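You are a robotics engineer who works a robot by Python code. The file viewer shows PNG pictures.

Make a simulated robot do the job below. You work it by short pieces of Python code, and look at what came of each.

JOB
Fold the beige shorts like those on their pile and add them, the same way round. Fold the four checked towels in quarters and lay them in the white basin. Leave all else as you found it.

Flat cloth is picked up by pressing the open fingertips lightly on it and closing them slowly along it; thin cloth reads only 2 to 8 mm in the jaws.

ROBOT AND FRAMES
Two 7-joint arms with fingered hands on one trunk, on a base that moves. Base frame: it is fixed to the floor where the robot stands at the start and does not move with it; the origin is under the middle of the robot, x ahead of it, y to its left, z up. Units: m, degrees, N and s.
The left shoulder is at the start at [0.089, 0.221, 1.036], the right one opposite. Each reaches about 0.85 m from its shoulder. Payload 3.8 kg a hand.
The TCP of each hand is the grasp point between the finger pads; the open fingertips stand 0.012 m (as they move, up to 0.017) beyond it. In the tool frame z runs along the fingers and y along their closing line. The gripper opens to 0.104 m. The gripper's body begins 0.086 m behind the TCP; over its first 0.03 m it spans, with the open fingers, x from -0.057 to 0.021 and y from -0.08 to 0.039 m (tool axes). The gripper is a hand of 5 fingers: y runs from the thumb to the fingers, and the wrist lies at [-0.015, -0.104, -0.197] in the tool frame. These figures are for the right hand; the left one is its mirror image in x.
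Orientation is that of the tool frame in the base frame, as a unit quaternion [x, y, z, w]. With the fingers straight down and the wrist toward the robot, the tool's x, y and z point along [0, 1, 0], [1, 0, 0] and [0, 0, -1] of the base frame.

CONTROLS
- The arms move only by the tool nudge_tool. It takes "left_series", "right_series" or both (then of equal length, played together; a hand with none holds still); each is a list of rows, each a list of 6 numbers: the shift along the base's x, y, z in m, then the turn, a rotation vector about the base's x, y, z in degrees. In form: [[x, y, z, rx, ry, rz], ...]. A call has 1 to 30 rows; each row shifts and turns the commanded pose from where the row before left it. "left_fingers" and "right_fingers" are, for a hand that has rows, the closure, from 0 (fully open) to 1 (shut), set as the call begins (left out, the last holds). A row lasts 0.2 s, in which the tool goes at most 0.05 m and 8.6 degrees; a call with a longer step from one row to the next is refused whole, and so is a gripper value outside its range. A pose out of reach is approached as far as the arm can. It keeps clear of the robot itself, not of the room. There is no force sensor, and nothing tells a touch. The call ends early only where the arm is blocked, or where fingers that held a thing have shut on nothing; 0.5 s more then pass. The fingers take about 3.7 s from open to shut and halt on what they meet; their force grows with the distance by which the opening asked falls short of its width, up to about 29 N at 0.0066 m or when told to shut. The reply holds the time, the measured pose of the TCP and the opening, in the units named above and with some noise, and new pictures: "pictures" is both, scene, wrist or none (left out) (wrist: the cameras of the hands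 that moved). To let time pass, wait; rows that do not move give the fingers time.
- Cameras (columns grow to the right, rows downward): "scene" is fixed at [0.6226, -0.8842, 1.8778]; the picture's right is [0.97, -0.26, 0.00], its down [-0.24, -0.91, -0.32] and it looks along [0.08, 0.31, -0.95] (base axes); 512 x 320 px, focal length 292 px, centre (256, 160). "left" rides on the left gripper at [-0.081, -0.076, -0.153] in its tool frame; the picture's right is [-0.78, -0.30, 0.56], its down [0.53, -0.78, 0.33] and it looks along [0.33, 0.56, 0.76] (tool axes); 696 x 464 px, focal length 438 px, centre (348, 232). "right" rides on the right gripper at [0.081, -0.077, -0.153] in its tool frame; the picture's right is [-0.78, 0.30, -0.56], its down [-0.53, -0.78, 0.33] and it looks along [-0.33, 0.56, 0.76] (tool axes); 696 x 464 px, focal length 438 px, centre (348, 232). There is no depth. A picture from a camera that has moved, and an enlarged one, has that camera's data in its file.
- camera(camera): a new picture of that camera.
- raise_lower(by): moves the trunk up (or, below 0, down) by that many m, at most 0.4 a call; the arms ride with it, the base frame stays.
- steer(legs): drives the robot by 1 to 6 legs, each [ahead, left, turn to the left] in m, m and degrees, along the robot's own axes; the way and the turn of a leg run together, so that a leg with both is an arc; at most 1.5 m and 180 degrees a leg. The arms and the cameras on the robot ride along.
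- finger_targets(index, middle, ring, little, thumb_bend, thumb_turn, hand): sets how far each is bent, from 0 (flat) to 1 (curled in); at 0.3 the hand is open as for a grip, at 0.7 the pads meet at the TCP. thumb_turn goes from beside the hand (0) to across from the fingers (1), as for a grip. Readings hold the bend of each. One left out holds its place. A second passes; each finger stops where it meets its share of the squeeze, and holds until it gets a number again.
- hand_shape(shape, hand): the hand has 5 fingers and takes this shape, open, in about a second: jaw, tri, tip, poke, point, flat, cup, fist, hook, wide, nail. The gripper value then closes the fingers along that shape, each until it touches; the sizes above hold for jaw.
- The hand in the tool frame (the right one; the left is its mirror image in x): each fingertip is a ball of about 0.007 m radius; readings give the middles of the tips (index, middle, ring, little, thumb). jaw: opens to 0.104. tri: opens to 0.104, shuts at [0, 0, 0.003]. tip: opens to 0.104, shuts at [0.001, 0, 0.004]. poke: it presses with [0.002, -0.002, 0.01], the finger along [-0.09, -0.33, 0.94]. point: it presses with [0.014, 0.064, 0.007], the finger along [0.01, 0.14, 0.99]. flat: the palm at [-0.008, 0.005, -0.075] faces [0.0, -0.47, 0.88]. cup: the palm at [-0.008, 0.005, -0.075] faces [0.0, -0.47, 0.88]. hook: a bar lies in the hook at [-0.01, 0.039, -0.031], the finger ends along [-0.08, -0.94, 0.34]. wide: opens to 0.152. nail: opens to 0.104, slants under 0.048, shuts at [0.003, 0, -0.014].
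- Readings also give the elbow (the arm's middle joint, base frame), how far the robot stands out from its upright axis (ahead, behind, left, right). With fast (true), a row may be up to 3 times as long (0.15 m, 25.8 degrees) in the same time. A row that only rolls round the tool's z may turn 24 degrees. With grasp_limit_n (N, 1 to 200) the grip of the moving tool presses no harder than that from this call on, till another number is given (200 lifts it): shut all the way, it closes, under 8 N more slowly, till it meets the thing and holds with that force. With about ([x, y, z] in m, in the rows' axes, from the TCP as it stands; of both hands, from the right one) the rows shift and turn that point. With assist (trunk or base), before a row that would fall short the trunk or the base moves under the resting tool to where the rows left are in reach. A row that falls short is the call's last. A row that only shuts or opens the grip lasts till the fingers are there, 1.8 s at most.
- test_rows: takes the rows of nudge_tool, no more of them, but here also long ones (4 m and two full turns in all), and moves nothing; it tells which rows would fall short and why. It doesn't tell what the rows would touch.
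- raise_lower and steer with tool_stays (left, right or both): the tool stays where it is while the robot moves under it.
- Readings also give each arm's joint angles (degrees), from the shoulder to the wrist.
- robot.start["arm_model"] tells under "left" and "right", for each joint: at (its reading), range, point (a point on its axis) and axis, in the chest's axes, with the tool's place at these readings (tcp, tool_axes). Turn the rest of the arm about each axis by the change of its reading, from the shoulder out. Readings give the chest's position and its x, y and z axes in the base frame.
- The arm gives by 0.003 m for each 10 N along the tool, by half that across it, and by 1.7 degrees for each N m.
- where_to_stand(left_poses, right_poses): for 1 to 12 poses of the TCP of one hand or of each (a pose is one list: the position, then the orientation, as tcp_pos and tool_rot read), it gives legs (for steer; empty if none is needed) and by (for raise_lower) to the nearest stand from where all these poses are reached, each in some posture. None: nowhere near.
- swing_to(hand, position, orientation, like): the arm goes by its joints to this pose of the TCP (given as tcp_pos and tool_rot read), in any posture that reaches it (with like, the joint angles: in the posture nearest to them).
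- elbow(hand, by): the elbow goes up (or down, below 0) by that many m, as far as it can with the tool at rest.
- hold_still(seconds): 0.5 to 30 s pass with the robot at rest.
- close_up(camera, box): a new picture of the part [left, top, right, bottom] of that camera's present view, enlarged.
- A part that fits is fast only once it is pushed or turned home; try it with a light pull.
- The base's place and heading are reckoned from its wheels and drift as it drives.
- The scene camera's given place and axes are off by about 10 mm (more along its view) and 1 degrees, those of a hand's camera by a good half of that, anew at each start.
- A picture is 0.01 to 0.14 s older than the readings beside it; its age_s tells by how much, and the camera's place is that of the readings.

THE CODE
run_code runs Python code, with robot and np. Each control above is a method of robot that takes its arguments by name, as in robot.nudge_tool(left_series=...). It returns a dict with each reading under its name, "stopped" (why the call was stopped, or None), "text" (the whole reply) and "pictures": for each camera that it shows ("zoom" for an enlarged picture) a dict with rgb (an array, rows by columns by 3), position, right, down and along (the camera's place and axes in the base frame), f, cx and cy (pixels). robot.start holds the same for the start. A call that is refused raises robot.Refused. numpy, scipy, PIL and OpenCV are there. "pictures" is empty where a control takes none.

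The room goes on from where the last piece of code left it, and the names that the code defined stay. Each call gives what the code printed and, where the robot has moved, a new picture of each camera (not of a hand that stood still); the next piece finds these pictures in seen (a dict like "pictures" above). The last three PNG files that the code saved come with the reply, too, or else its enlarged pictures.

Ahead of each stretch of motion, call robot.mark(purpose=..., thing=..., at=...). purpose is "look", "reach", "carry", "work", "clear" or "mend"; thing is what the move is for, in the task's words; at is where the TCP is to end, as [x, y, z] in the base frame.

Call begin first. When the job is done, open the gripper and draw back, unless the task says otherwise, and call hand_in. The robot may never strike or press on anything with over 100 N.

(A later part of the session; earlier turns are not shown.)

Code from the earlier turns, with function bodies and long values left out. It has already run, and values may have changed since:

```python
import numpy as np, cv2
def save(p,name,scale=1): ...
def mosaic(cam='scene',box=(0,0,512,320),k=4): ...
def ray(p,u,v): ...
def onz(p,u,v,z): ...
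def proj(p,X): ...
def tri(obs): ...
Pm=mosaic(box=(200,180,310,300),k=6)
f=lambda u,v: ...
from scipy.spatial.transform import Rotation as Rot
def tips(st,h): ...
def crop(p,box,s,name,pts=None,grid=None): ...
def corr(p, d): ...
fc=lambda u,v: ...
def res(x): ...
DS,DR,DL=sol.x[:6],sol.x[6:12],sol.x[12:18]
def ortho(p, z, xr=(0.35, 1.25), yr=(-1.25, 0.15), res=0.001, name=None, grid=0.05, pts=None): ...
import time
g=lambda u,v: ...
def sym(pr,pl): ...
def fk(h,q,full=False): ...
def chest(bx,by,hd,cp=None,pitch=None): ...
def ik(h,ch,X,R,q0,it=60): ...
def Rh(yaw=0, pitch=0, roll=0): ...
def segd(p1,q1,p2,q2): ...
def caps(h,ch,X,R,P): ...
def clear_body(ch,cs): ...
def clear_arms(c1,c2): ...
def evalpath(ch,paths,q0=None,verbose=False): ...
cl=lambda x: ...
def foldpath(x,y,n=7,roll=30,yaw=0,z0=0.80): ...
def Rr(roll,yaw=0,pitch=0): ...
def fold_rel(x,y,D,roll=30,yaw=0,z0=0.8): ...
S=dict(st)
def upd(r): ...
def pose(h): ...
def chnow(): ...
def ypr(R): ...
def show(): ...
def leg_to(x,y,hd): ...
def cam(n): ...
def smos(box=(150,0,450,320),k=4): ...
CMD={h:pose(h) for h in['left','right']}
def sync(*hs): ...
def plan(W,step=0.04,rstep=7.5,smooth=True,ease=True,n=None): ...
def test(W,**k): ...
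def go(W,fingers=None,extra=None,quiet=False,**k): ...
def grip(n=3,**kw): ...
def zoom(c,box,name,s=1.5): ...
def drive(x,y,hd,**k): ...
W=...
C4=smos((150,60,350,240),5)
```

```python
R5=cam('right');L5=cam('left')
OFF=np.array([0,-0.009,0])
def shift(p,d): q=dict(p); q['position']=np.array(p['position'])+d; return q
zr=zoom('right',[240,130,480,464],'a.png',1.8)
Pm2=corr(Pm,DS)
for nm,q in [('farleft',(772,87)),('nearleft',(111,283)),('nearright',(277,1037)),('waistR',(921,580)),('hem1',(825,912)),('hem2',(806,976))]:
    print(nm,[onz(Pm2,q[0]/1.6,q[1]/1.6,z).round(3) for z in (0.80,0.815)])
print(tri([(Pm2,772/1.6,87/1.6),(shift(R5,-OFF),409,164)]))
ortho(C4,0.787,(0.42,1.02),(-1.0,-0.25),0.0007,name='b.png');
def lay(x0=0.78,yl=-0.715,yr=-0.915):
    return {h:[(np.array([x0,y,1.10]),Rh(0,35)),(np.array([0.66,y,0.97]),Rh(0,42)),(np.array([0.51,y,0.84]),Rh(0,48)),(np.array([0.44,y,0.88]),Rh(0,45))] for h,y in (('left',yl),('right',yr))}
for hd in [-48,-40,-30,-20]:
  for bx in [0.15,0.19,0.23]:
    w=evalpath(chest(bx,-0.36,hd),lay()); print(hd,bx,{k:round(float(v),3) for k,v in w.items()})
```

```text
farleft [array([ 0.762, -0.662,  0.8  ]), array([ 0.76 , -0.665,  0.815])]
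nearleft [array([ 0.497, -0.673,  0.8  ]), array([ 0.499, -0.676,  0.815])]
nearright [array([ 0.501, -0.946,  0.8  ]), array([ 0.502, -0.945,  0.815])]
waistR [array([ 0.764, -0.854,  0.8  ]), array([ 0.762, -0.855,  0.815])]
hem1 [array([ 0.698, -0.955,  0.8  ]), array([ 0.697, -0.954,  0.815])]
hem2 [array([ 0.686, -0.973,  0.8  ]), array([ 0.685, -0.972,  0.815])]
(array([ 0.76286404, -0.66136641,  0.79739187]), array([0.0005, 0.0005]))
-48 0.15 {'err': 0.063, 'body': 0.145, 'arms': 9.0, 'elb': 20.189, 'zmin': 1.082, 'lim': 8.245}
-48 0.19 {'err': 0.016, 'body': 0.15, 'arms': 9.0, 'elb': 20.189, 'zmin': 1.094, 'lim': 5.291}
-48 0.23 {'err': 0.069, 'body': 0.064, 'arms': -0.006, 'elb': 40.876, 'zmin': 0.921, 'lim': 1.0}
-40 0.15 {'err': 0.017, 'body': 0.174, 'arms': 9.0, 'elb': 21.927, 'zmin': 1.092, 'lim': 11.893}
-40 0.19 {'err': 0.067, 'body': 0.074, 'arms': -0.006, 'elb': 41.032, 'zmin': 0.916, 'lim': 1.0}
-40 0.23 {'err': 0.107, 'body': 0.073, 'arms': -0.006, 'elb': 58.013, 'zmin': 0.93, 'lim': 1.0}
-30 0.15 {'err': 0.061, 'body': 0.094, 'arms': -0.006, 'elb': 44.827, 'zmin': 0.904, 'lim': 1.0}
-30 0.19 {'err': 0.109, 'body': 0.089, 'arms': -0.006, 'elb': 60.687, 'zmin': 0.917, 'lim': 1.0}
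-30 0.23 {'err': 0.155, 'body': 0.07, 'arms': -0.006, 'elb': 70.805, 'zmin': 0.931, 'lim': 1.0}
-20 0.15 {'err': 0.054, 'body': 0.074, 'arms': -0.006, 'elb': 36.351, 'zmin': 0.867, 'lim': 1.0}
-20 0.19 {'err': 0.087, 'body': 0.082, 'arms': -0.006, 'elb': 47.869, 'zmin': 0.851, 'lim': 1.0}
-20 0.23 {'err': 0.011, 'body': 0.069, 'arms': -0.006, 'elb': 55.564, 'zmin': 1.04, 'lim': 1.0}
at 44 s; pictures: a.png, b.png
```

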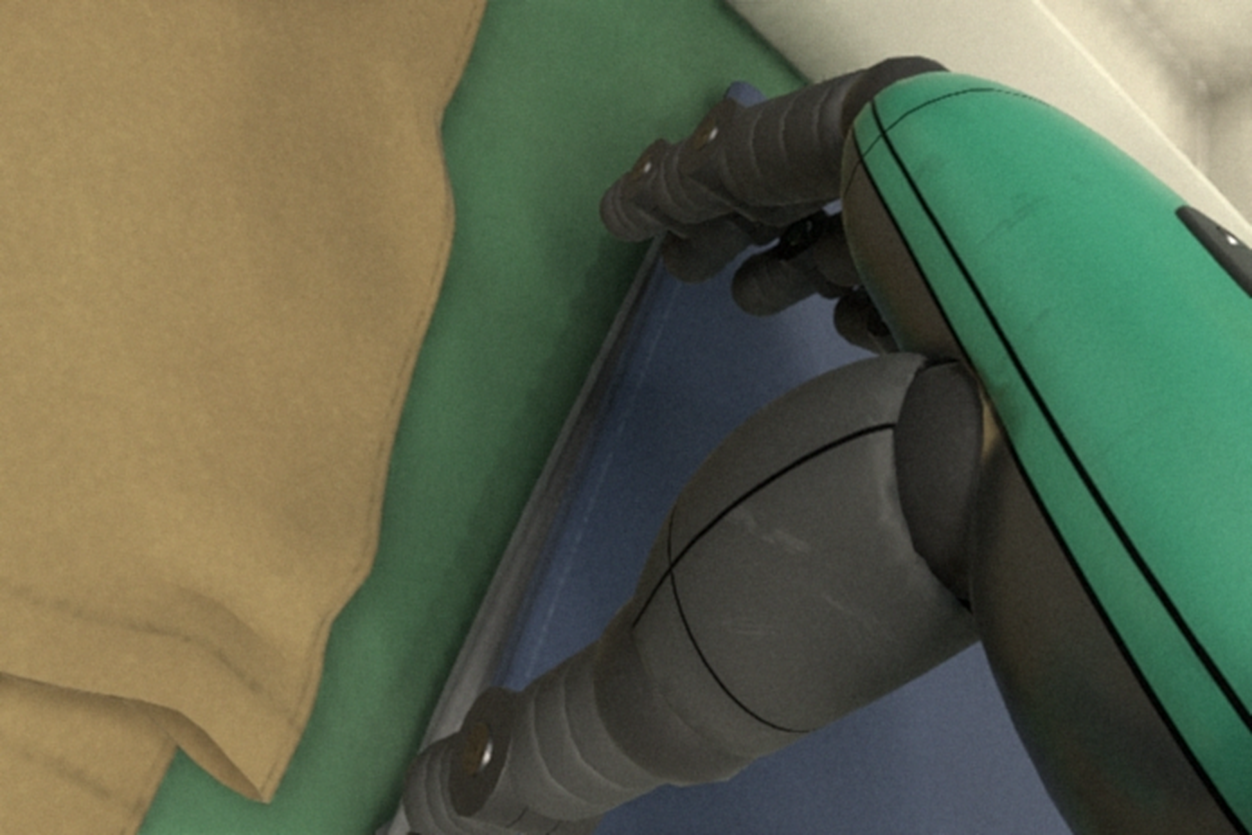

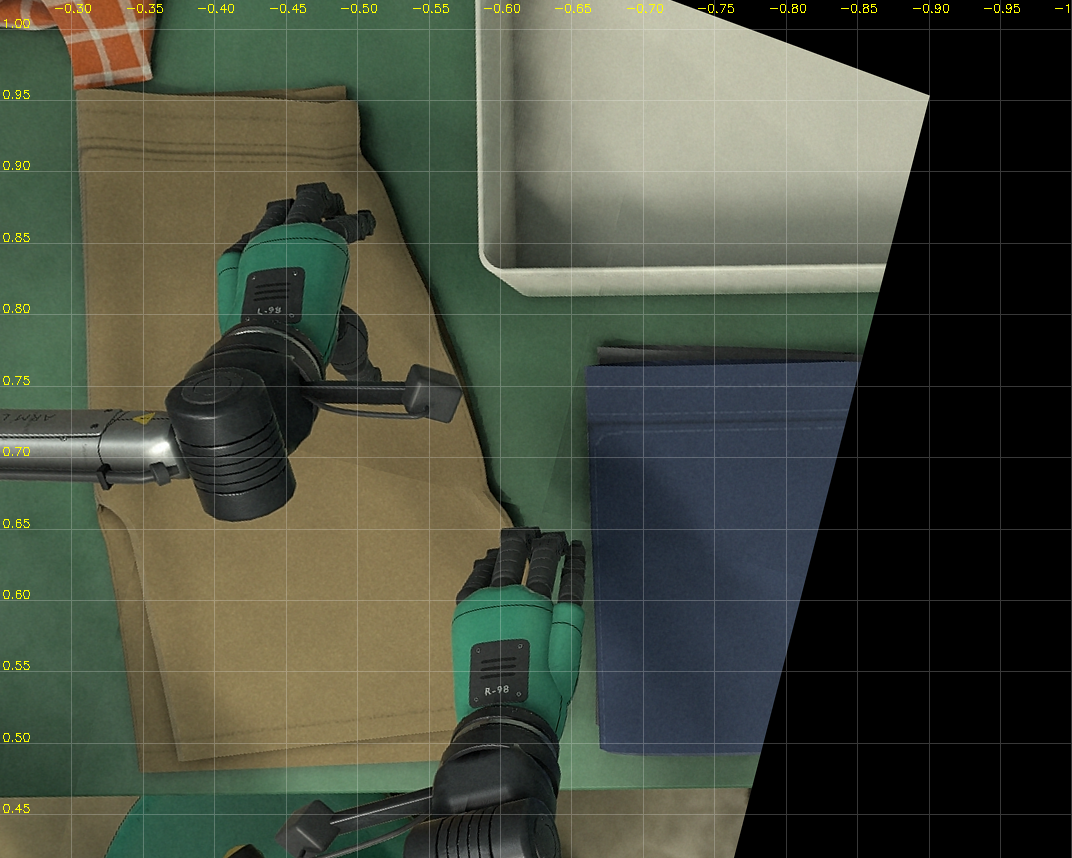

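```python
def pl(X,R): return [float(v) for v in X]+[float(v) for v in Rot.from_matrix(R).as_quat()]
def lay(p0=30,p1=40,yawl=0,yawr=0,x0=0.775,yl=-0.72,yr=-0.92):
    return {h:[(np.array([x0,y,1.07]),Rh(yw,p0)),(np.array([0.65,y,0.96]),Rh(yw,(p0+p1)/2)),(np.array([0.515,y,0.83]),Rh(yw,p1))] for h,y,yw in (('left',yl,yawl),('right',yr,yawr))}
for p1 in [20,40]:
    P=lay(30,p1); print(p1,robot.where_to_stand(left_poses=[pl(*a) for a in P['left']],right_poses=[pl(*a) for a in P['right']])['text'])
t0=time.time()
for dz in [0,0.15]:
 for yl in [0,-15,-30]:
  for p1 in [20,40]:
   for hd in [-60,-50,-40,-30]:
    for bx in [0.13,0.17,0.21]:
      w=evalpath(chest(bx,-0.37,hd,[0.05,0,1.0466+dz]),lay(35,p1,yl,0))
      if w['err']<0.004: print(dz,yl,p1,hd,bx,{k:round(float(v),3) for k,v in w.items()})
print(time.time()-t0)
```

```text
20 legs: [[0.225, 0.0, 0.0]]
by: 0.0
40 legs: None
by: None
0 0 20 -50 0.21 {'err': 0.0, 'body': 0.088, 'arms': -0.006, 'elb': 32.822, 'zmin': 0.95, 'lim': 3.324}
0 0 20 -40 0.17 {'err': 0.0, 'body': 0.098, 'arms': -0.006, 'elb': 39.428, 'zmin': 0.967, 'lim': 5.114}
0 0 20 -40 0.21 {'err': 0.0, 'body': 0.076, 'arms': -0.006, 'elb': 57.444, 'zmin': 0.98, 'lim': 6.244}
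0 0 20 -30 0.13 {'err': 0.0, 'body': 0.111, 'arms': -0.006, 'elb': 43.353, 'zmin': 0.98, 'lim': 5.11}
0 0 20 -30 0.17 {'err': 0.0, 'body': 0.087, 'arms': -0.006, 'elb': 60.115, 'zmin': 0.98, 'lim': 4.881}
0 0 40 -50 0.21 {'err': 0.0, 'body': 0.063, 'arms': -0.006, 'elb': 32.822, 'zmin': 0.901, 'lim': 1.0}
0 0 40 -40 0.17 {'err': 0.001, 'body': 0.071, 'arms': -0.006, 'elb': 39.428, 'zmin': 0.914, 'lim': 1.0}
0 -15 20 -50 0.21 {'err': 0.0, 'body': 0.083, 'arms': 0.031, 'elb': 32.822, 'zmin': 0.95, 'lim': 4.527}
0 -15 20 -40 0.17 {'err': 0.0, 'body': 0.1, 'arms': 0.031, 'elb': 39.428, 'zmin': 0.967, 'lim': 6.627}
0 -15 20 -40 0.21 {'err': 0.0, 'body': 0.076, 'arms': 0.031, 'elb': 57.444, 'zmin': 0.98, 'lim': 7.464}
0 -15 20 -30 0.13 {'err': 0.0, 'body': 0.114, 'arms': 0.031, 'elb': 43.353, 'zmin': 0.98, 'lim': 8.748}
0 -15 20 -30 0.17 {'err': 0.0, 'body': 0.091, 'arms': 0.031, 'elb': 60.115, 'zmin': 0.98, 'lim': 7.771}
0 -15 20 -30 0.21 {'err': 0.0, 'body': 0.068, 'arms': 0.031, 'elb': 72.266, 'zmin': 0.98, 'lim': 7.558}
0 -15 40 -50 0.21 {'err': 0.0, 'body': 0.066, 'arms': 0.037, 'elb': 32.822, 'zmin': 0.901, 'lim': 1.0}
0 -15 40 -40 0.21 {'err': 0.001, 'body': 0.057, 'arms': 0.037, 'elb': 57.444, 'zmin': 0.914, 'lim': 1.0}
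0 -30 20 -50 0.21 {'err': 0.0, 'body': 0.069, 'arms': 0.07, 'elb': 32.822, 'zmin': 0.95, 'lim': 5.143}
0 -30 20 -40 0.17 {'err': 0.0, 'body': 0.092, 'arms': 0.07, 'elb': 39.428, 'zmin': 0.967, 'lim': 8.877}
0 -30 20 -40 0.21 {'err': 0.0, 'body': 0.069, 'arms': 0.07, 'elb': 57.444, 'zmin': 0.98, 'lim': 7.81}
0 -30 20 -30 0.13 {'err': 0.0, 'body': 0.113, 'arms': 0.07, 'elb': 43.353, 'zmin': 0.98, 'lim': 15.736}
0 -30 20 -30 0.17 {'err': 0.0, 'body': 0.088, 'arms': 0.07, 'elb': 60.115, 'zmin': 0.98, 'lim': 12.986}
0 -30 20 -30 0.21 {'err': 0.0, 'body': 0.066, 'arms': 0.07, 'elb': 72.266, 'zmin': 0.98, 'lim': 11.033}
0 -30 40 -30 0.13 {'err': 0.0, 'body': 0.095, 'arms': 0.082, 'elb': 43.353, 'zmin': 0.905, 'lim': 11.315}
0 -30 40 -30 0.17 {'err': 0.0, 'body': 0.072, 'arms': 0.082, 'elb': 60.115, 'zmin': 0.914, 'lim': 4.874}
0.15 0 20 -50 0.21 {'err': 0.002, 'body': 0.143, 'arms': -0.006, 'elb': 44.453, 'zmin': 0.98, 'lim': 1.0}
0.15 0 20 -40 0.21 {'err': 0.004, 'body': 0.126, 'arms': -0.006, 'elb': 64.517, 'zmin': 0.98, 'lim': 1.0}
0.15 0 20 -30 0.13 {'err': 0.0, 'body': 0.126, 'arms': -0.006, 'elb': 52.381, 'zmin': 0.98, 'lim': 4.906}
0.15 0 20 -30 0.17 {'err': 0.0, 'body': 0.112, 'arms': -0.006, 'elb': 66.941, 'zmin': 0.98, 'lim': 1.014}
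0.15 0 40 -30 0.13 {'err': 0.0, 'body': 0.081, 'arms': -0.006, 'elb': 52.381, 'zmin': 0.914, 'lim': 6.552}
0.15 0 40 -30 0.17 {'err': 0.001, 'body': 0.062, 'arms': -0.006, 'elb': 64.582, 'zmin': 0.914, 'lim': 1.0}
0.15 -15 20 -40 0.13 {'err': 0.0, 'body': 0.144, 'arms': 0.031, 'elb': 18.464, 'zmin': 0.98, 'lim': 8.984}
0.15 -15 20 -40 0.17 {'err': 0.0, 'body': 0.128, 'arms': 0.031, 'elb': 49.279, 'zmin': 0.98, 'lim': 3.778}
0.15 -15 20 -30 0.13 {'err': 0.0, 'body': 0.125, 'arms': 0.031, 'elb': 52.381, 'zmin': 0.98, 'lim': 14.618}
0.15 -15 20 -30 0.17 {'err': 0.0, 'body': 0.106, 'arms': 0.031, 'elb': 66.941, 'zmin': 0.98, 'lim': 10.119}
0.15 -15 20 -30 0.21 {'err': 0.0, 'body': 0.092, 'arms': 0.031, 'elb': 78.279, 'zmin': 0.98, 'lim': 5.398}
0.15 -15 40 -40 0.13 {'err': 0.0, 'body': 0.106, 'arms': 0.037, 'elb': 18.464, 'zmin': 0.914, 'lim': 12.879}
0.15 -15 40 -40 0.17 {'err': 0.0, 'body': 0.083, 'arms': 0.037, 'elb': 49.279, 'zmin': 0.914, 'lim': 6.317}
0.15 -15 40 -30 0.13 {'err': 0.0, 'body': 0.091, 'arms': 0.037, 'elb': 52.381, 'zmin': 0.914, 'lim': 18.647}
0.15 -15 40 -30 0.17 {'err': 0.0, 'body': 0.067, 'arms': 0.037, 'elb': 66.941, 'zmin': 0.914, 'lim': 12.546}
0.15 -15 40 -30 0.21 {'err': 0.0, 'body': 0.045, 'arms': 0.037, 'elb': 78.279, 'zmin': 0.914, 'lim': 6.23}
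0.15 -30 20 -50 0.21 {'err': 0.0, 'body': 0.104, 'arms': 0.07, 'elb': 44.453, 'zmin': 0.963, 'lim': 7.359}
0.15 -30 20 -40 0.13 {'err': 0.0, 'body': 0.144, 'arms': 0.07, 'elb': 18.464, 'zmin': 0.98, 'lim': 16.464}
0.15 -30 20 -40 0.17 {'err': 0.0, 'body': 0.119, 'arms': 0.07, 'elb': 49.279, 'zmin': 0.969, 'lim': 16.903}
0.15 -30 20 -40 0.21 {'err': 0.0, 'body': 0.096, 'arms': 0.07, 'elb': 64.517, 'zmin': 0.961, 'lim': 12.44}
0.15 -30 20 -30 0.13 {'err': 0.0, 'body': 0.13, 'arms': 0.07, 'elb': 52.381, 'zmin': 0.979, 'lim': 26.719}
0.15 -30 20 -30 0.17 {'err': 0.0, 'body': 0.107, 'arms': 0.07, 'elb': 66.941, 'zmin': 0.971, 'lim': 22.171}
0.15 -30 20 -30 0.21 {'err': 0.0, 'body': 0.084, 'arms': 0.07, 'elb': 78.279, 'zmin': 0.964, 'lim': 17.863}
0.15 -30 40 -50 0.21 {'err': 0.0, 'body': 0.069, 'arms': 0.082, 'elb': 44.453, 'zmin': 0.911, 'lim': 11.425}
0.15 -30 40 -40 0.13 {'err': 0.0, 'body': 0.115, 'arms': 0.082, 'elb': 18.464, 'zmin': 0.914, 'lim': 16.464}
0.15 -30 40 -40 0.17 {'err': 0.0, 'body': 0.088, 'arms': 0.082, 'elb': 49.279, 'zmin': 0.914, 'lim': 22.854}
0.15 -30 40 -40 0.21 {'err': 0.0, 'body': 0.061, 'arms': 0.082, 'elb': 64.517, 'zmin': 0.914, 'lim': 16.46}
0.15 -30 40 -30 0.13 {'err': 0.0, 'body': 0.103, 'arms': 0.082, 'elb': 52.381, 'zmin': 0.914, 'lim': 30.133}
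0.15 -30 40 -30 0.17 {'err': 0.0, 'body': 0.077, 'arms': 0.082, 'elb': 66.941, 'zmin': 0.914, 'lim': 26.865}
0.15 -30 40 -30 0.21 {'err': 0.0, 'body': 0.05, 'arms': 0.082, 'elb': 78.279, 'zmin': 0.914, 'lim': 22.073}
4.780080556869507
at 44 s; pictures: scene
```

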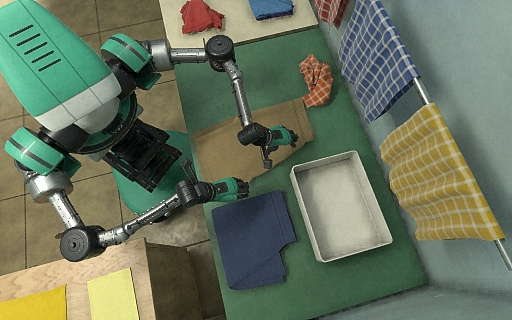

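```python
W={'left':[([0.73,-0.43,0.86],Rh(-4)),([0.684,-0.372,0.825],Rh(-10)),([0.684,-0.372,0.797],Rh(-10))],
   'right':[([0.64,-0.62,0.86],Rh(5)),([0.691,-0.573,0.82],Rh(5)),([0.691,-0.573,0.79],Rh(5))]}
test(W)
```

```text
rows 7 | every row is in reach
{'err': 0.0, 'body': 0.184, 'arms': 0.015, 'elb': 60.279, 'zmin': 0.983, 'lim': 6.468}
at 44 s; pictures: scene
```

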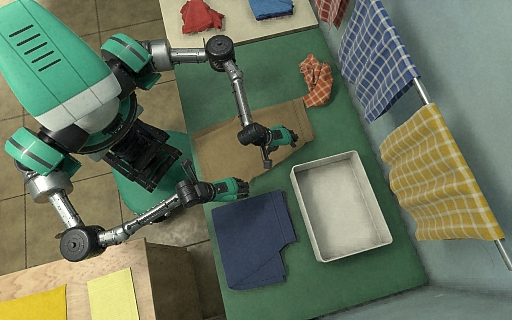

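```python
# take out the small bookkeeping offset
CMD['left']=(CMD['left'][0]+[-0.001,-0.0006,0.0006],CMD['left'][1]); CMD['right']=(CMD['right'][0]+[0.0008,-0.0015,0.0005],CMD['right'][1])
robot.mark(purpose='reach',thing='beige shorts',at=[0.691,-0.573,0.792])
W={'left':[([0.73,-0.43,0.86],Rh(-4)),([0.684,-0.372,0.83],Rh(-10)),([0.684,-0.372,0.812],Rh(-10))],
   'right':[([0.64,-0.62,0.86],Rh(5)),([0.691,-0.573,0.825],Rh(5)),([0.691,-0.573,0.806],Rh(5))]}
r=go(W,fingers={'left':0.38,'right':0.38},step=0.025)
r=go({'left':[([0.684,-0.372,0.797],None)],'right':[([0.691,-0.573,0.7905],None)]},step=0.008)
C4=smos((150,60,350,240),5); save(C4,'a.png',1.3)
```

```text
left [ 0.6841 -0.3721  0.8124] d(mm) [ 0.1 -0.1  0.4] ypr [-9.8  0.2  0.3] w 0.065 bend [0.45, 0.45, 0.45, 0.47, 0.45, 0.99]
right [ 0.6908 -0.5731  0.806 ] d(mm) [-0.2 -0.1  0. ] ypr [5.3 0.1 0.2] w 0.0658 bend [0.45, 0.45, 0.45, 0.45, 0.45, 0.99]
left [ 0.6839 -0.3722  0.7984] d(mm) [-0.1 -0.2  1.4] ypr [-9.7  0.5  0.2] w 0.065 bend [0.45, 0.45, 0.45, 0.47, 0.45, 0.99]
right [ 0.6912 -0.5729  0.7909] d(mm) [0.2 0.1 0.4] ypr [5.3 0.2 0.2] w 0.0658 bend [0.45, 0.45, 0.45, 0.45, 0.45, 0.99]
at 49 s; pictures: scene, right, left, a.png
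```

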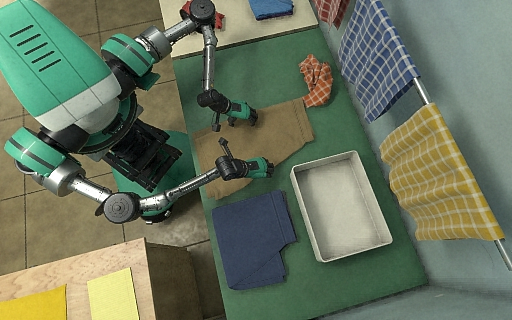

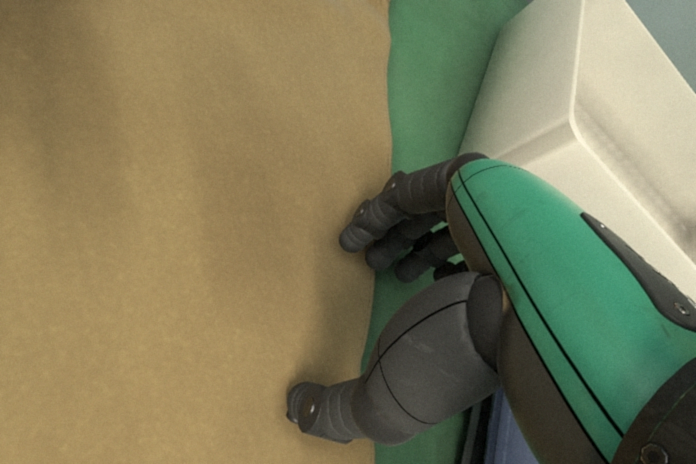

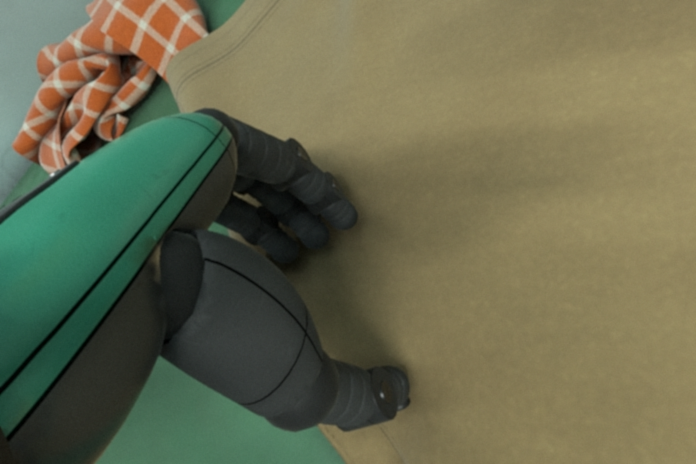

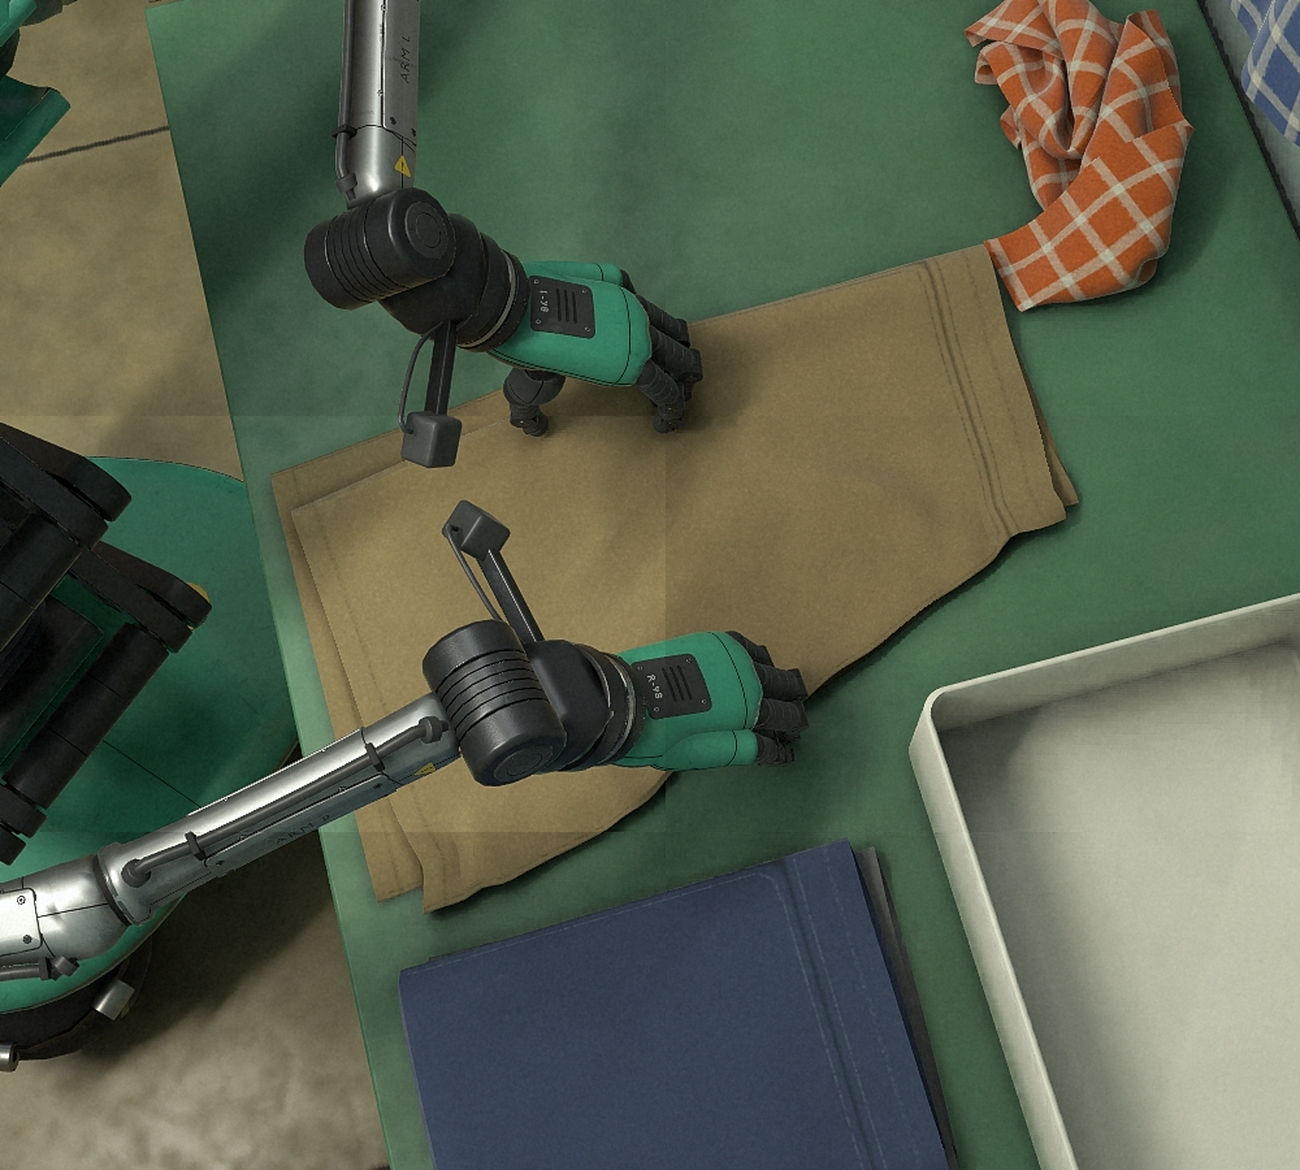

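```python
r=go({'left':[([0.684,-0.372,0.797],None),([0.684,-0.372,0.7955],None)],'right':[([0.691,-0.566,0.7915],None),([0.691,-0.566,0.7865],None)]},step=0.007,smooth=False)
```

```text
left [ 0.6841 -0.3723  0.7982] d(mm) [ 0.1 -0.3  2.7] ypr [-9.7  0.5  0.3] w 0.0636 bend [0.46, 0.45, 0.45, 0.47, 0.45, 0.99]
right [ 0.6909 -0.5661  0.7898] d(mm) [-0.1 -0.1  3.3] ypr [5.3 0.3 0.1] w 0.0658 bend [0.45, 0.45, 0.45, 0.45, 0.44, 1.0]
at 49 s; pictures: scene, right
```

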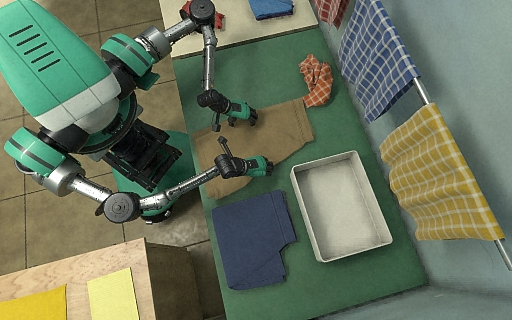

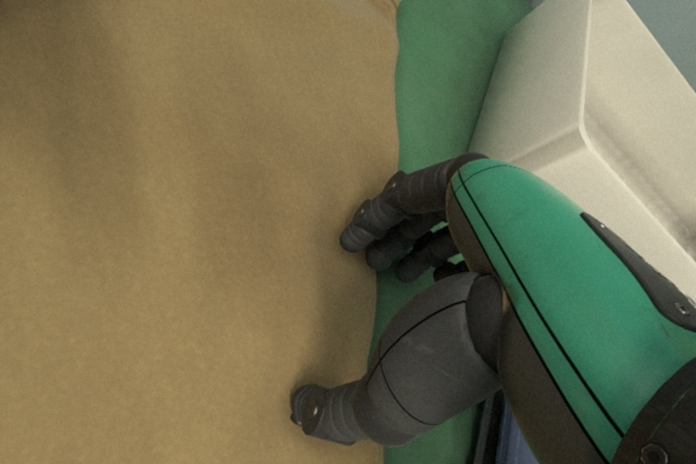

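```python
robot.mark(purpose='work',thing='beige shorts',at=[0.66,-0.566,1.08])
r=grip(n=3,left=1,right=1)
r=go({'left':[([0.683,-0.371,0.87],Rh(-10,3))],'right':[([0.689,-0.567,0.862],Rh(5,3))]},step=0.025)
C4=smos((150,60,350,240),5); save(C4,'a.png',1.3)
```

```text
left [ 0.683  -0.3725  0.7999] d(mm) [-1.  -0.5  4.4] w 0.0 bend [0.7, 0.71, 0.71, 0.45, 0.65, 1.0] t 53.5
right [ 0.6906 -0.5647  0.7902] d(mm) [-0.4  1.3  3.7] w 0.0 bend [0.7, 0.71, 0.72, 0.71, 0.64, 1.0] t 53.5
left [ 0.683  -0.3713  0.8704] d(mm) [ 0.  -0.3  0.4] ypr [-10.2   2.9   0.3] w 0.0 bend [0.69, 0.71, 0.71, 0.45, 0.66, 1.0]
right [ 0.6896 -0.5666  0.8622] d(mm) [0.6 0.4 0.2] ypr [5.3 2.8 0.1] w 0.0 bend [0.7, 0.71, 0.72, 0.71, 0.64, 1.0]
at 56 s; pictures: scene, right, left, a.png
```

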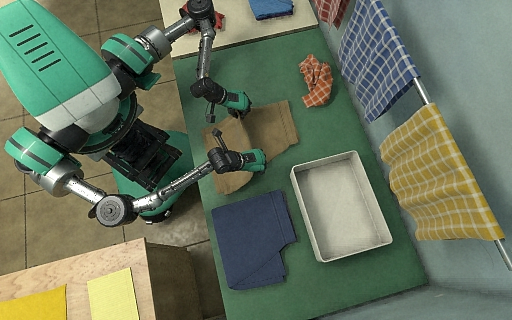

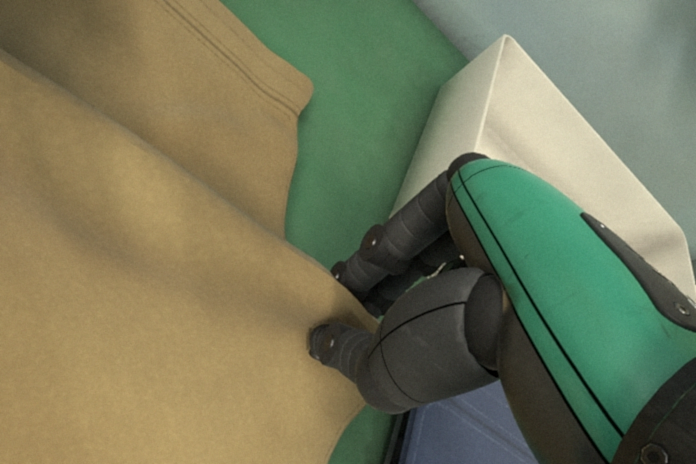

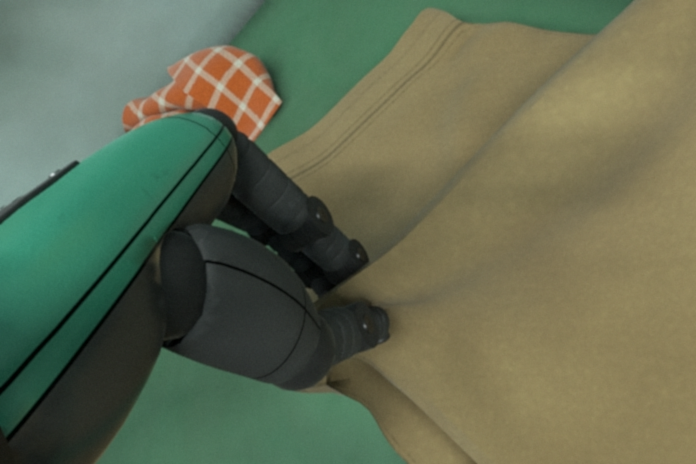

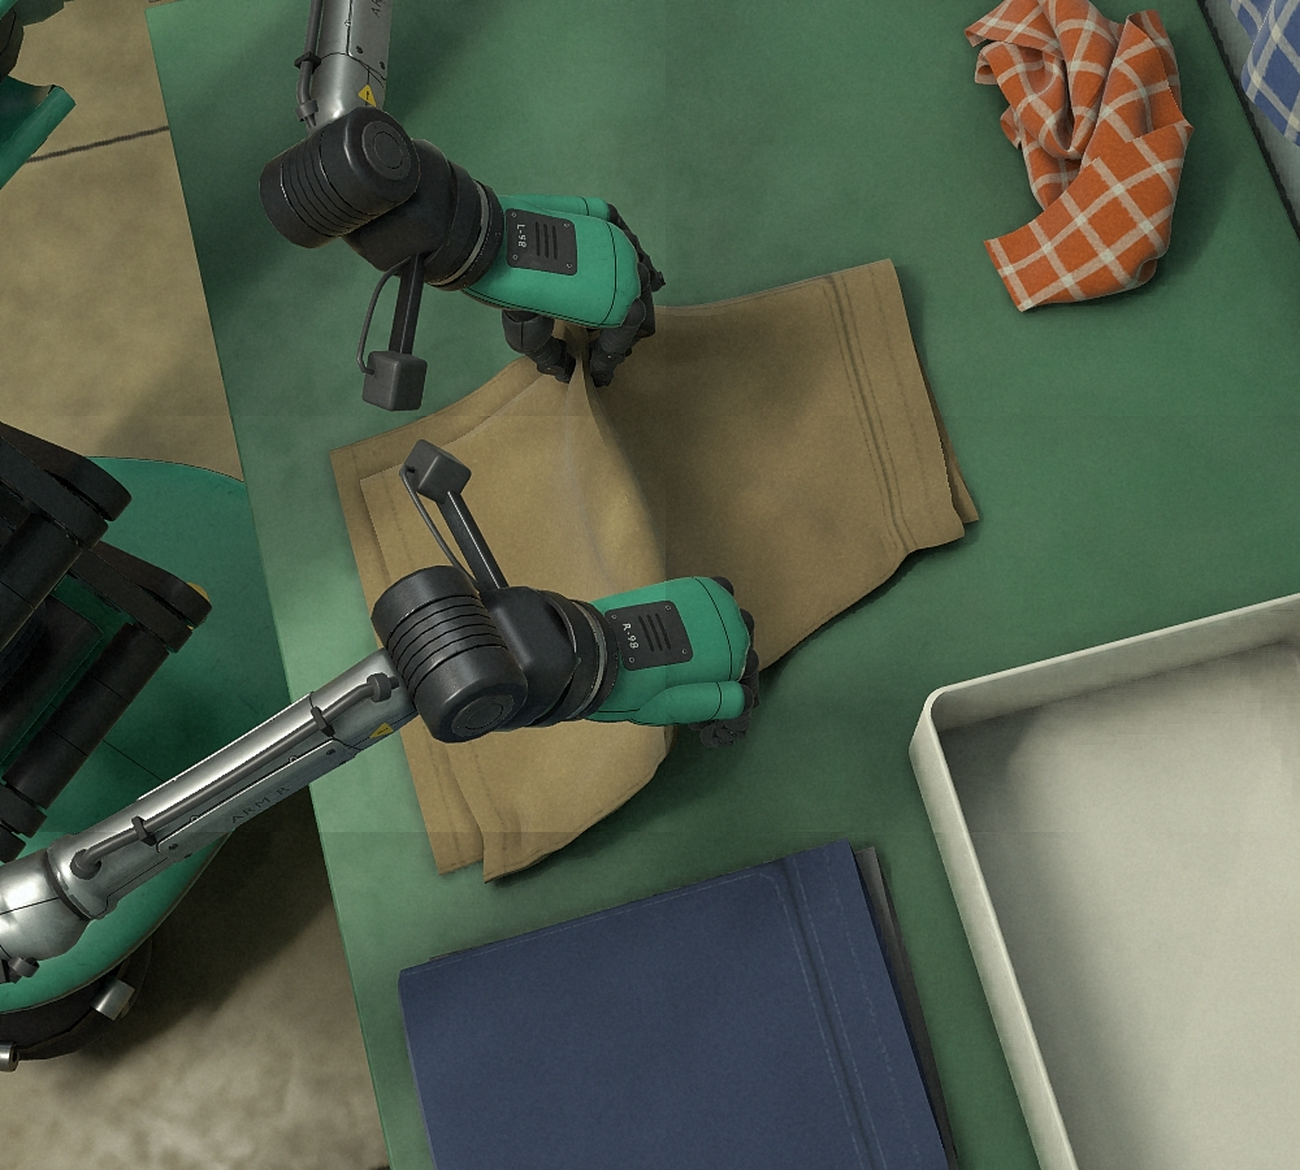

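```python
robot.mark(purpose='carry',thing='beige shorts',at=[0.515,-0.92,0.83])
r=upd(robot.raise_lower(by=0.16)); sync(); show(); print(S['chest axes'],S['stands out'])
```

```text
t 58.2 base [0.1541, -0.2326, -48.2] chest [0.1472, -0.226, 1.2168] trunk [-0.288, 0.168]
  left [ 0.6837 -0.3717  1.0289] ypr [-10.1   3.2   0.2] w 0.0 q [57.6, 68.9, -49.2, 127.9, 42.6, -100.7, 83.4] elb [0.6101, -0.0158, 1.1541]
  right [ 0.69   -0.5663  1.0196] ypr [5.5 3.2 0.1] w 0.0 q [77.3, -13.4, -49.3, 42.7, 51.9, -64.7, -10.7] elb [0.2549, -0.5461, 1.151]
[[0.6627, -0.745, -0.0767], [0.7472, 0.6646, -0.0004], [0.0513, -0.0571, 0.9971]] [0.67, 0.36, 0.56, 0.36]
at 59 s; pictures: scene, right, left
```

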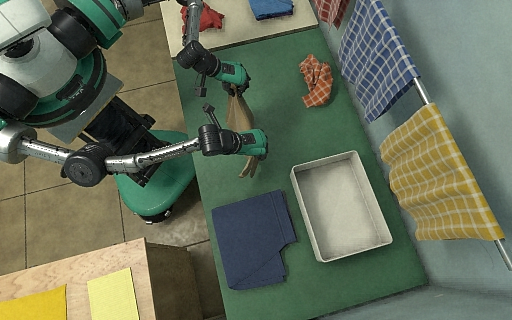

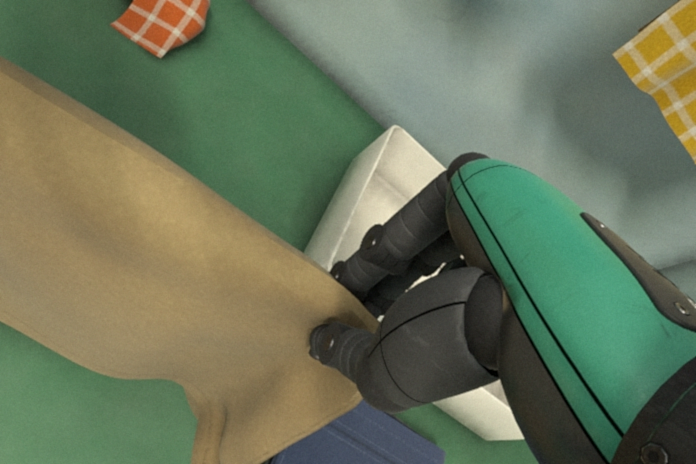

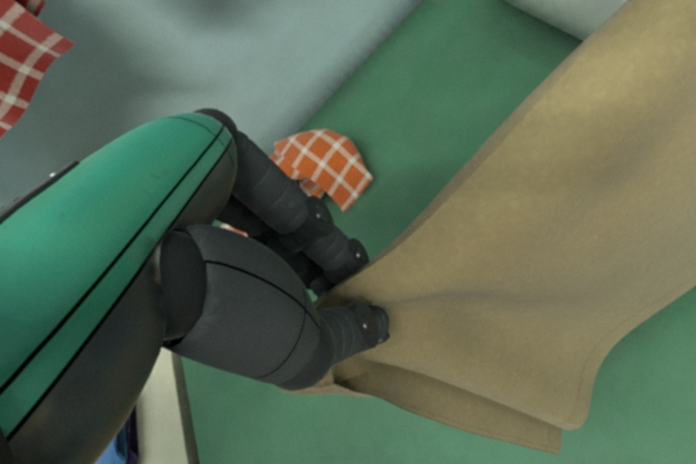

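```python
CH_HI=([-0.0096,0,1.2168],4.4)
for yl in [-10,-18]:
  for p1 in [35,45]:
   for hd in [-45,-38,-30,-22]:
    for bx in [0.17,0.21,0.25]:
      w=evalpath(chest(bx,-0.365,hd,*CH_HI),lay(30,p1,yl,3))
      if w['err']<0.004: print(yl,p1,hd,bx,{k:round(float(v),3) for k,v in w.items()})
C4=smos((150,60,350,240),5); save(C4,'a.png',1.3)
```

```text
-10 35 -45 0.25 {'err': 0.003, 'body': 0.068, 'arms': 0.028, 'elb': 20.409, 'zmin': 0.932, 'lim': 1.0}
-10 35 -38 0.21 {'err': 0.001, 'body': 0.068, 'arms': 0.028, 'elb': 10.94, 'zmin': 0.932, 'lim': 8.732}
-10 35 -38 0.25 {'err': 0.0, 'body': 0.049, 'arms': 0.028, 'elb': 46.174, 'zmin': 0.932, 'lim': 4.903}
-10 35 -30 0.17 {'err': 0.003, 'body': 0.061, 'arms': 0.028, 'elb': 11.067, 'zmin': 0.932, 'lim': 9.067}
-10 35 -30 0.21 {'err': 0.0, 'body': 0.041, 'arms': 0.028, 'elb': 45.895, 'zmin': 0.932, 'lim': 6.265}
-10 35 -30 0.25 {'err': 0.0, 'body': 0.021, 'arms': 0.028, 'elb': 61.375, 'zmin': 0.932, 'lim': 2.638}
-10 35 -22 0.17 {'err': 0.0, 'body': 0.035, 'arms': 0.028, 'elb': 44.547, 'zmin': 0.932, 'lim': 1.587}
-10 45 -38 0.21 {'err': 0.001, 'body': 0.044, 'arms': 0.028, 'elb': 10.94, 'zmin': 0.896, 'lim': 8.797}
-10 45 -38 0.25 {'err': 0.0, 'body': 0.021, 'arms': 0.028, 'elb': 46.174, 'zmin': 0.896, 'lim': 3.471}
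-10 45 -30 0.17 {'err': 0.003, 'body': 0.04, 'arms': 0.028, 'elb': 11.067, 'zmin': 0.896, 'lim': 6.388}
-10 45 -30 0.21 {'err': 0.0, 'body': 0.018, 'arms': 0.028, 'elb': 45.895, 'zmin': 0.896, 'lim': 3.291}
-18 35 -45 0.25 {'err': 0.0, 'body': 0.063, 'arms': 0.051, 'elb': 20.409, 'zmin': 0.932, 'lim': 6.446}
-18 35 -38 0.21 {'err': 0.001, 'body': 0.065, 'arms': 0.051, 'elb': 10.94, 'zmin': 0.932, 'lim': 8.94}
-18 35 -38 0.25 {'err': 0.0, 'body': 0.047, 'arms': 0.051, 'elb': 46.174, 'zmin': 0.932, 'lim': 10.653}
-18 35 -30 0.17 {'err': 0.003, 'body': 0.07, 'arms': 0.051, 'elb': 11.067, 'zmin': 0.932, 'lim': 9.067}
-18 35 -30 0.21 {'err': 0.0, 'body': 0.046, 'arms': 0.051, 'elb': 45.895, 'zmin': 0.932, 'lim': 12.618}
-18 35 -30 0.25 {'err': 0.0, 'body': 0.024, 'arms': 0.051, 'elb': 61.375, 'zmin': 0.932, 'lim': 9.129}
-18 35 -22 0.17 {'err': 0.0, 'body': 0.049, 'arms': 0.051, 'elb': 44.547, 'zmin': 0.932, 'lim': 8.468}
-18 35 -22 0.21 {'err': 0.0, 'body': 0.025, 'arms': 0.051, 'elb': 60.707, 'zmin': 0.932, 'lim': 6.194}
-18 35 -22 0.25 {'err': 0.0, 'body': -0.0, 'arms': 0.051, 'elb': 66.235, 'zmin': 0.932, 'lim': 3.497}
-18 45 -45 0.25 {'err': 0.0, 'body': 0.038, 'arms': 0.051, 'elb': 20.409, 'zmin': 0.896, 'lim': 5.225}
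-18 45 -38 0.21 {'err': 0.001, 'body': 0.045, 'arms': 0.051, 'elb': 10.94, 'zmin': 0.896, 'lim': 8.94}
-18 45 -38 0.25 {'err': 0.0, 'body': 0.024, 'arms': 0.051, 'elb': 46.174, 'zmin': 0.896, 'lim': 9.663}
-18 45 -30 0.17 {'err': 0.003, 'body': 0.051, 'arms': 0.051, 'elb': 11.067, 'zmin': 0.896, 'lim': 9.067}
-18 45 -30 0.21 {'err': 0.0, 'body': 0.027, 'arms': 0.051, 'elb': 45.895, 'zmin': 0.896, 'lim': 10.658}
-18 45 -30 0.25 {'err': 0.0, 'body': 0.002, 'arms': 0.051, 'elb': 61.375, 'zmin': 0.896, 'lim': 7.206}
-18 45 -22 0.17 {'err': 0.0, 'body': 0.03, 'arms': 0.051, 'elb': 44.547, 'zmin': 0.896, 'lim': 6.707}
-18 45 -22 0.21 {'err': 0.0, 'body': 0.005, 'arms': 0.051, 'elb': 60.038, 'zmin': 0.896, 'lim': 4.528}
-18 45 -22 0.25 {'err': 0.0, 'body': -0.021, 'arms': 0.051, 'elb': 59.282, 'zmin': 0.896, 'lim': 1.891}
at 60 s; pictures: a.png
```

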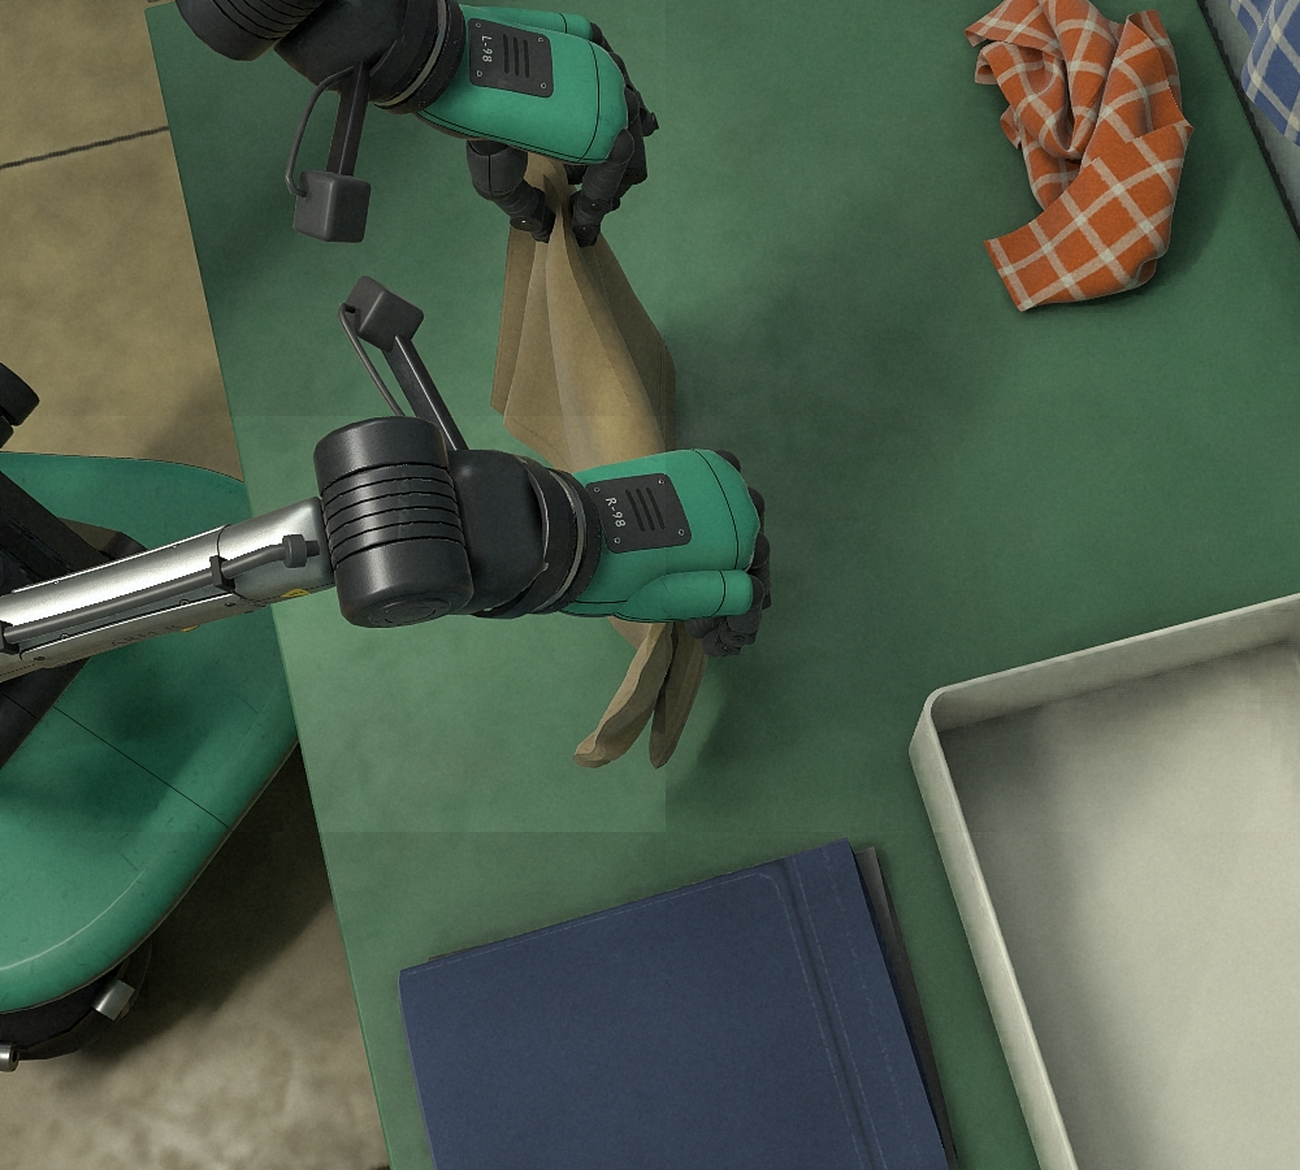

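```python
W={'left':[([0.665,-0.42,1.085],Rh(-14,12)),([0.552,-0.725,1.095],Rh(-28,28))],
   'right':[([0.662,-0.615,1.077],Rh(1,12)),([0.503,-0.914,1.087],Rh(-12,28))]}
test(W)
```

```text
rows 12 | every row is in reach
{'err': 0.0, 'body': 0.173, 'arms': 0.016, 'elb': 48.678, 'zmin': 1.141, 'lim': 14.508}
at 60 s; pictures: scene
```

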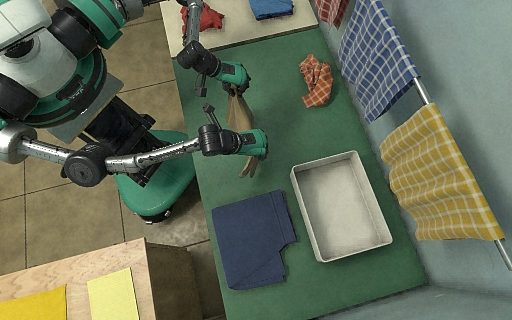

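```python
r=go(W,step=0.03)
r=drive(0.21,-0.355,-32)
C4=smos((100,60,400,320),4); save(C4,'a.png',1.1)
```

```text
left [ 0.5514 -0.7242  1.096 ] d(mm) [-0.6  0.8  1. ] ypr [-27.9  27.9   0.2] w 0.0 bend [0.68, 0.7, 0.71, 0.45, 0.66, 1.0]
right [ 0.5022 -0.9141  1.0888] d(mm) [-0.8 -0.1  1.8] ypr [-12.4  28.1   0. ] w 0.0 bend [0.7, 0.71, 0.72, 0.71, 0.65, 1.0]
t 66.0 base [0.2052, -0.3539, -31.7] chest [0.2019, -0.3488, 1.2176] trunk [-0.289, 0.167]
  left [ 0.7346 -0.7086  1.0959] ypr [-11.   27.8   0. ] w 0.0 q [81.6, 4.1, -73.0, 77.9, 8.4, -95.9, 78.8] elb [0.5931, -0.337, 1.159]
  right [ 0.7426 -0.9048  1.0886] ypr [ 4.4 28.   0.1] w 0.0 q [70.9, 28.0, -36.2, 54.8, 78.5, -50.4, -33.5] elb [0.273, -0.7939, 1.1309]
at 69 s; pictures: scene, right, left, a.png
```

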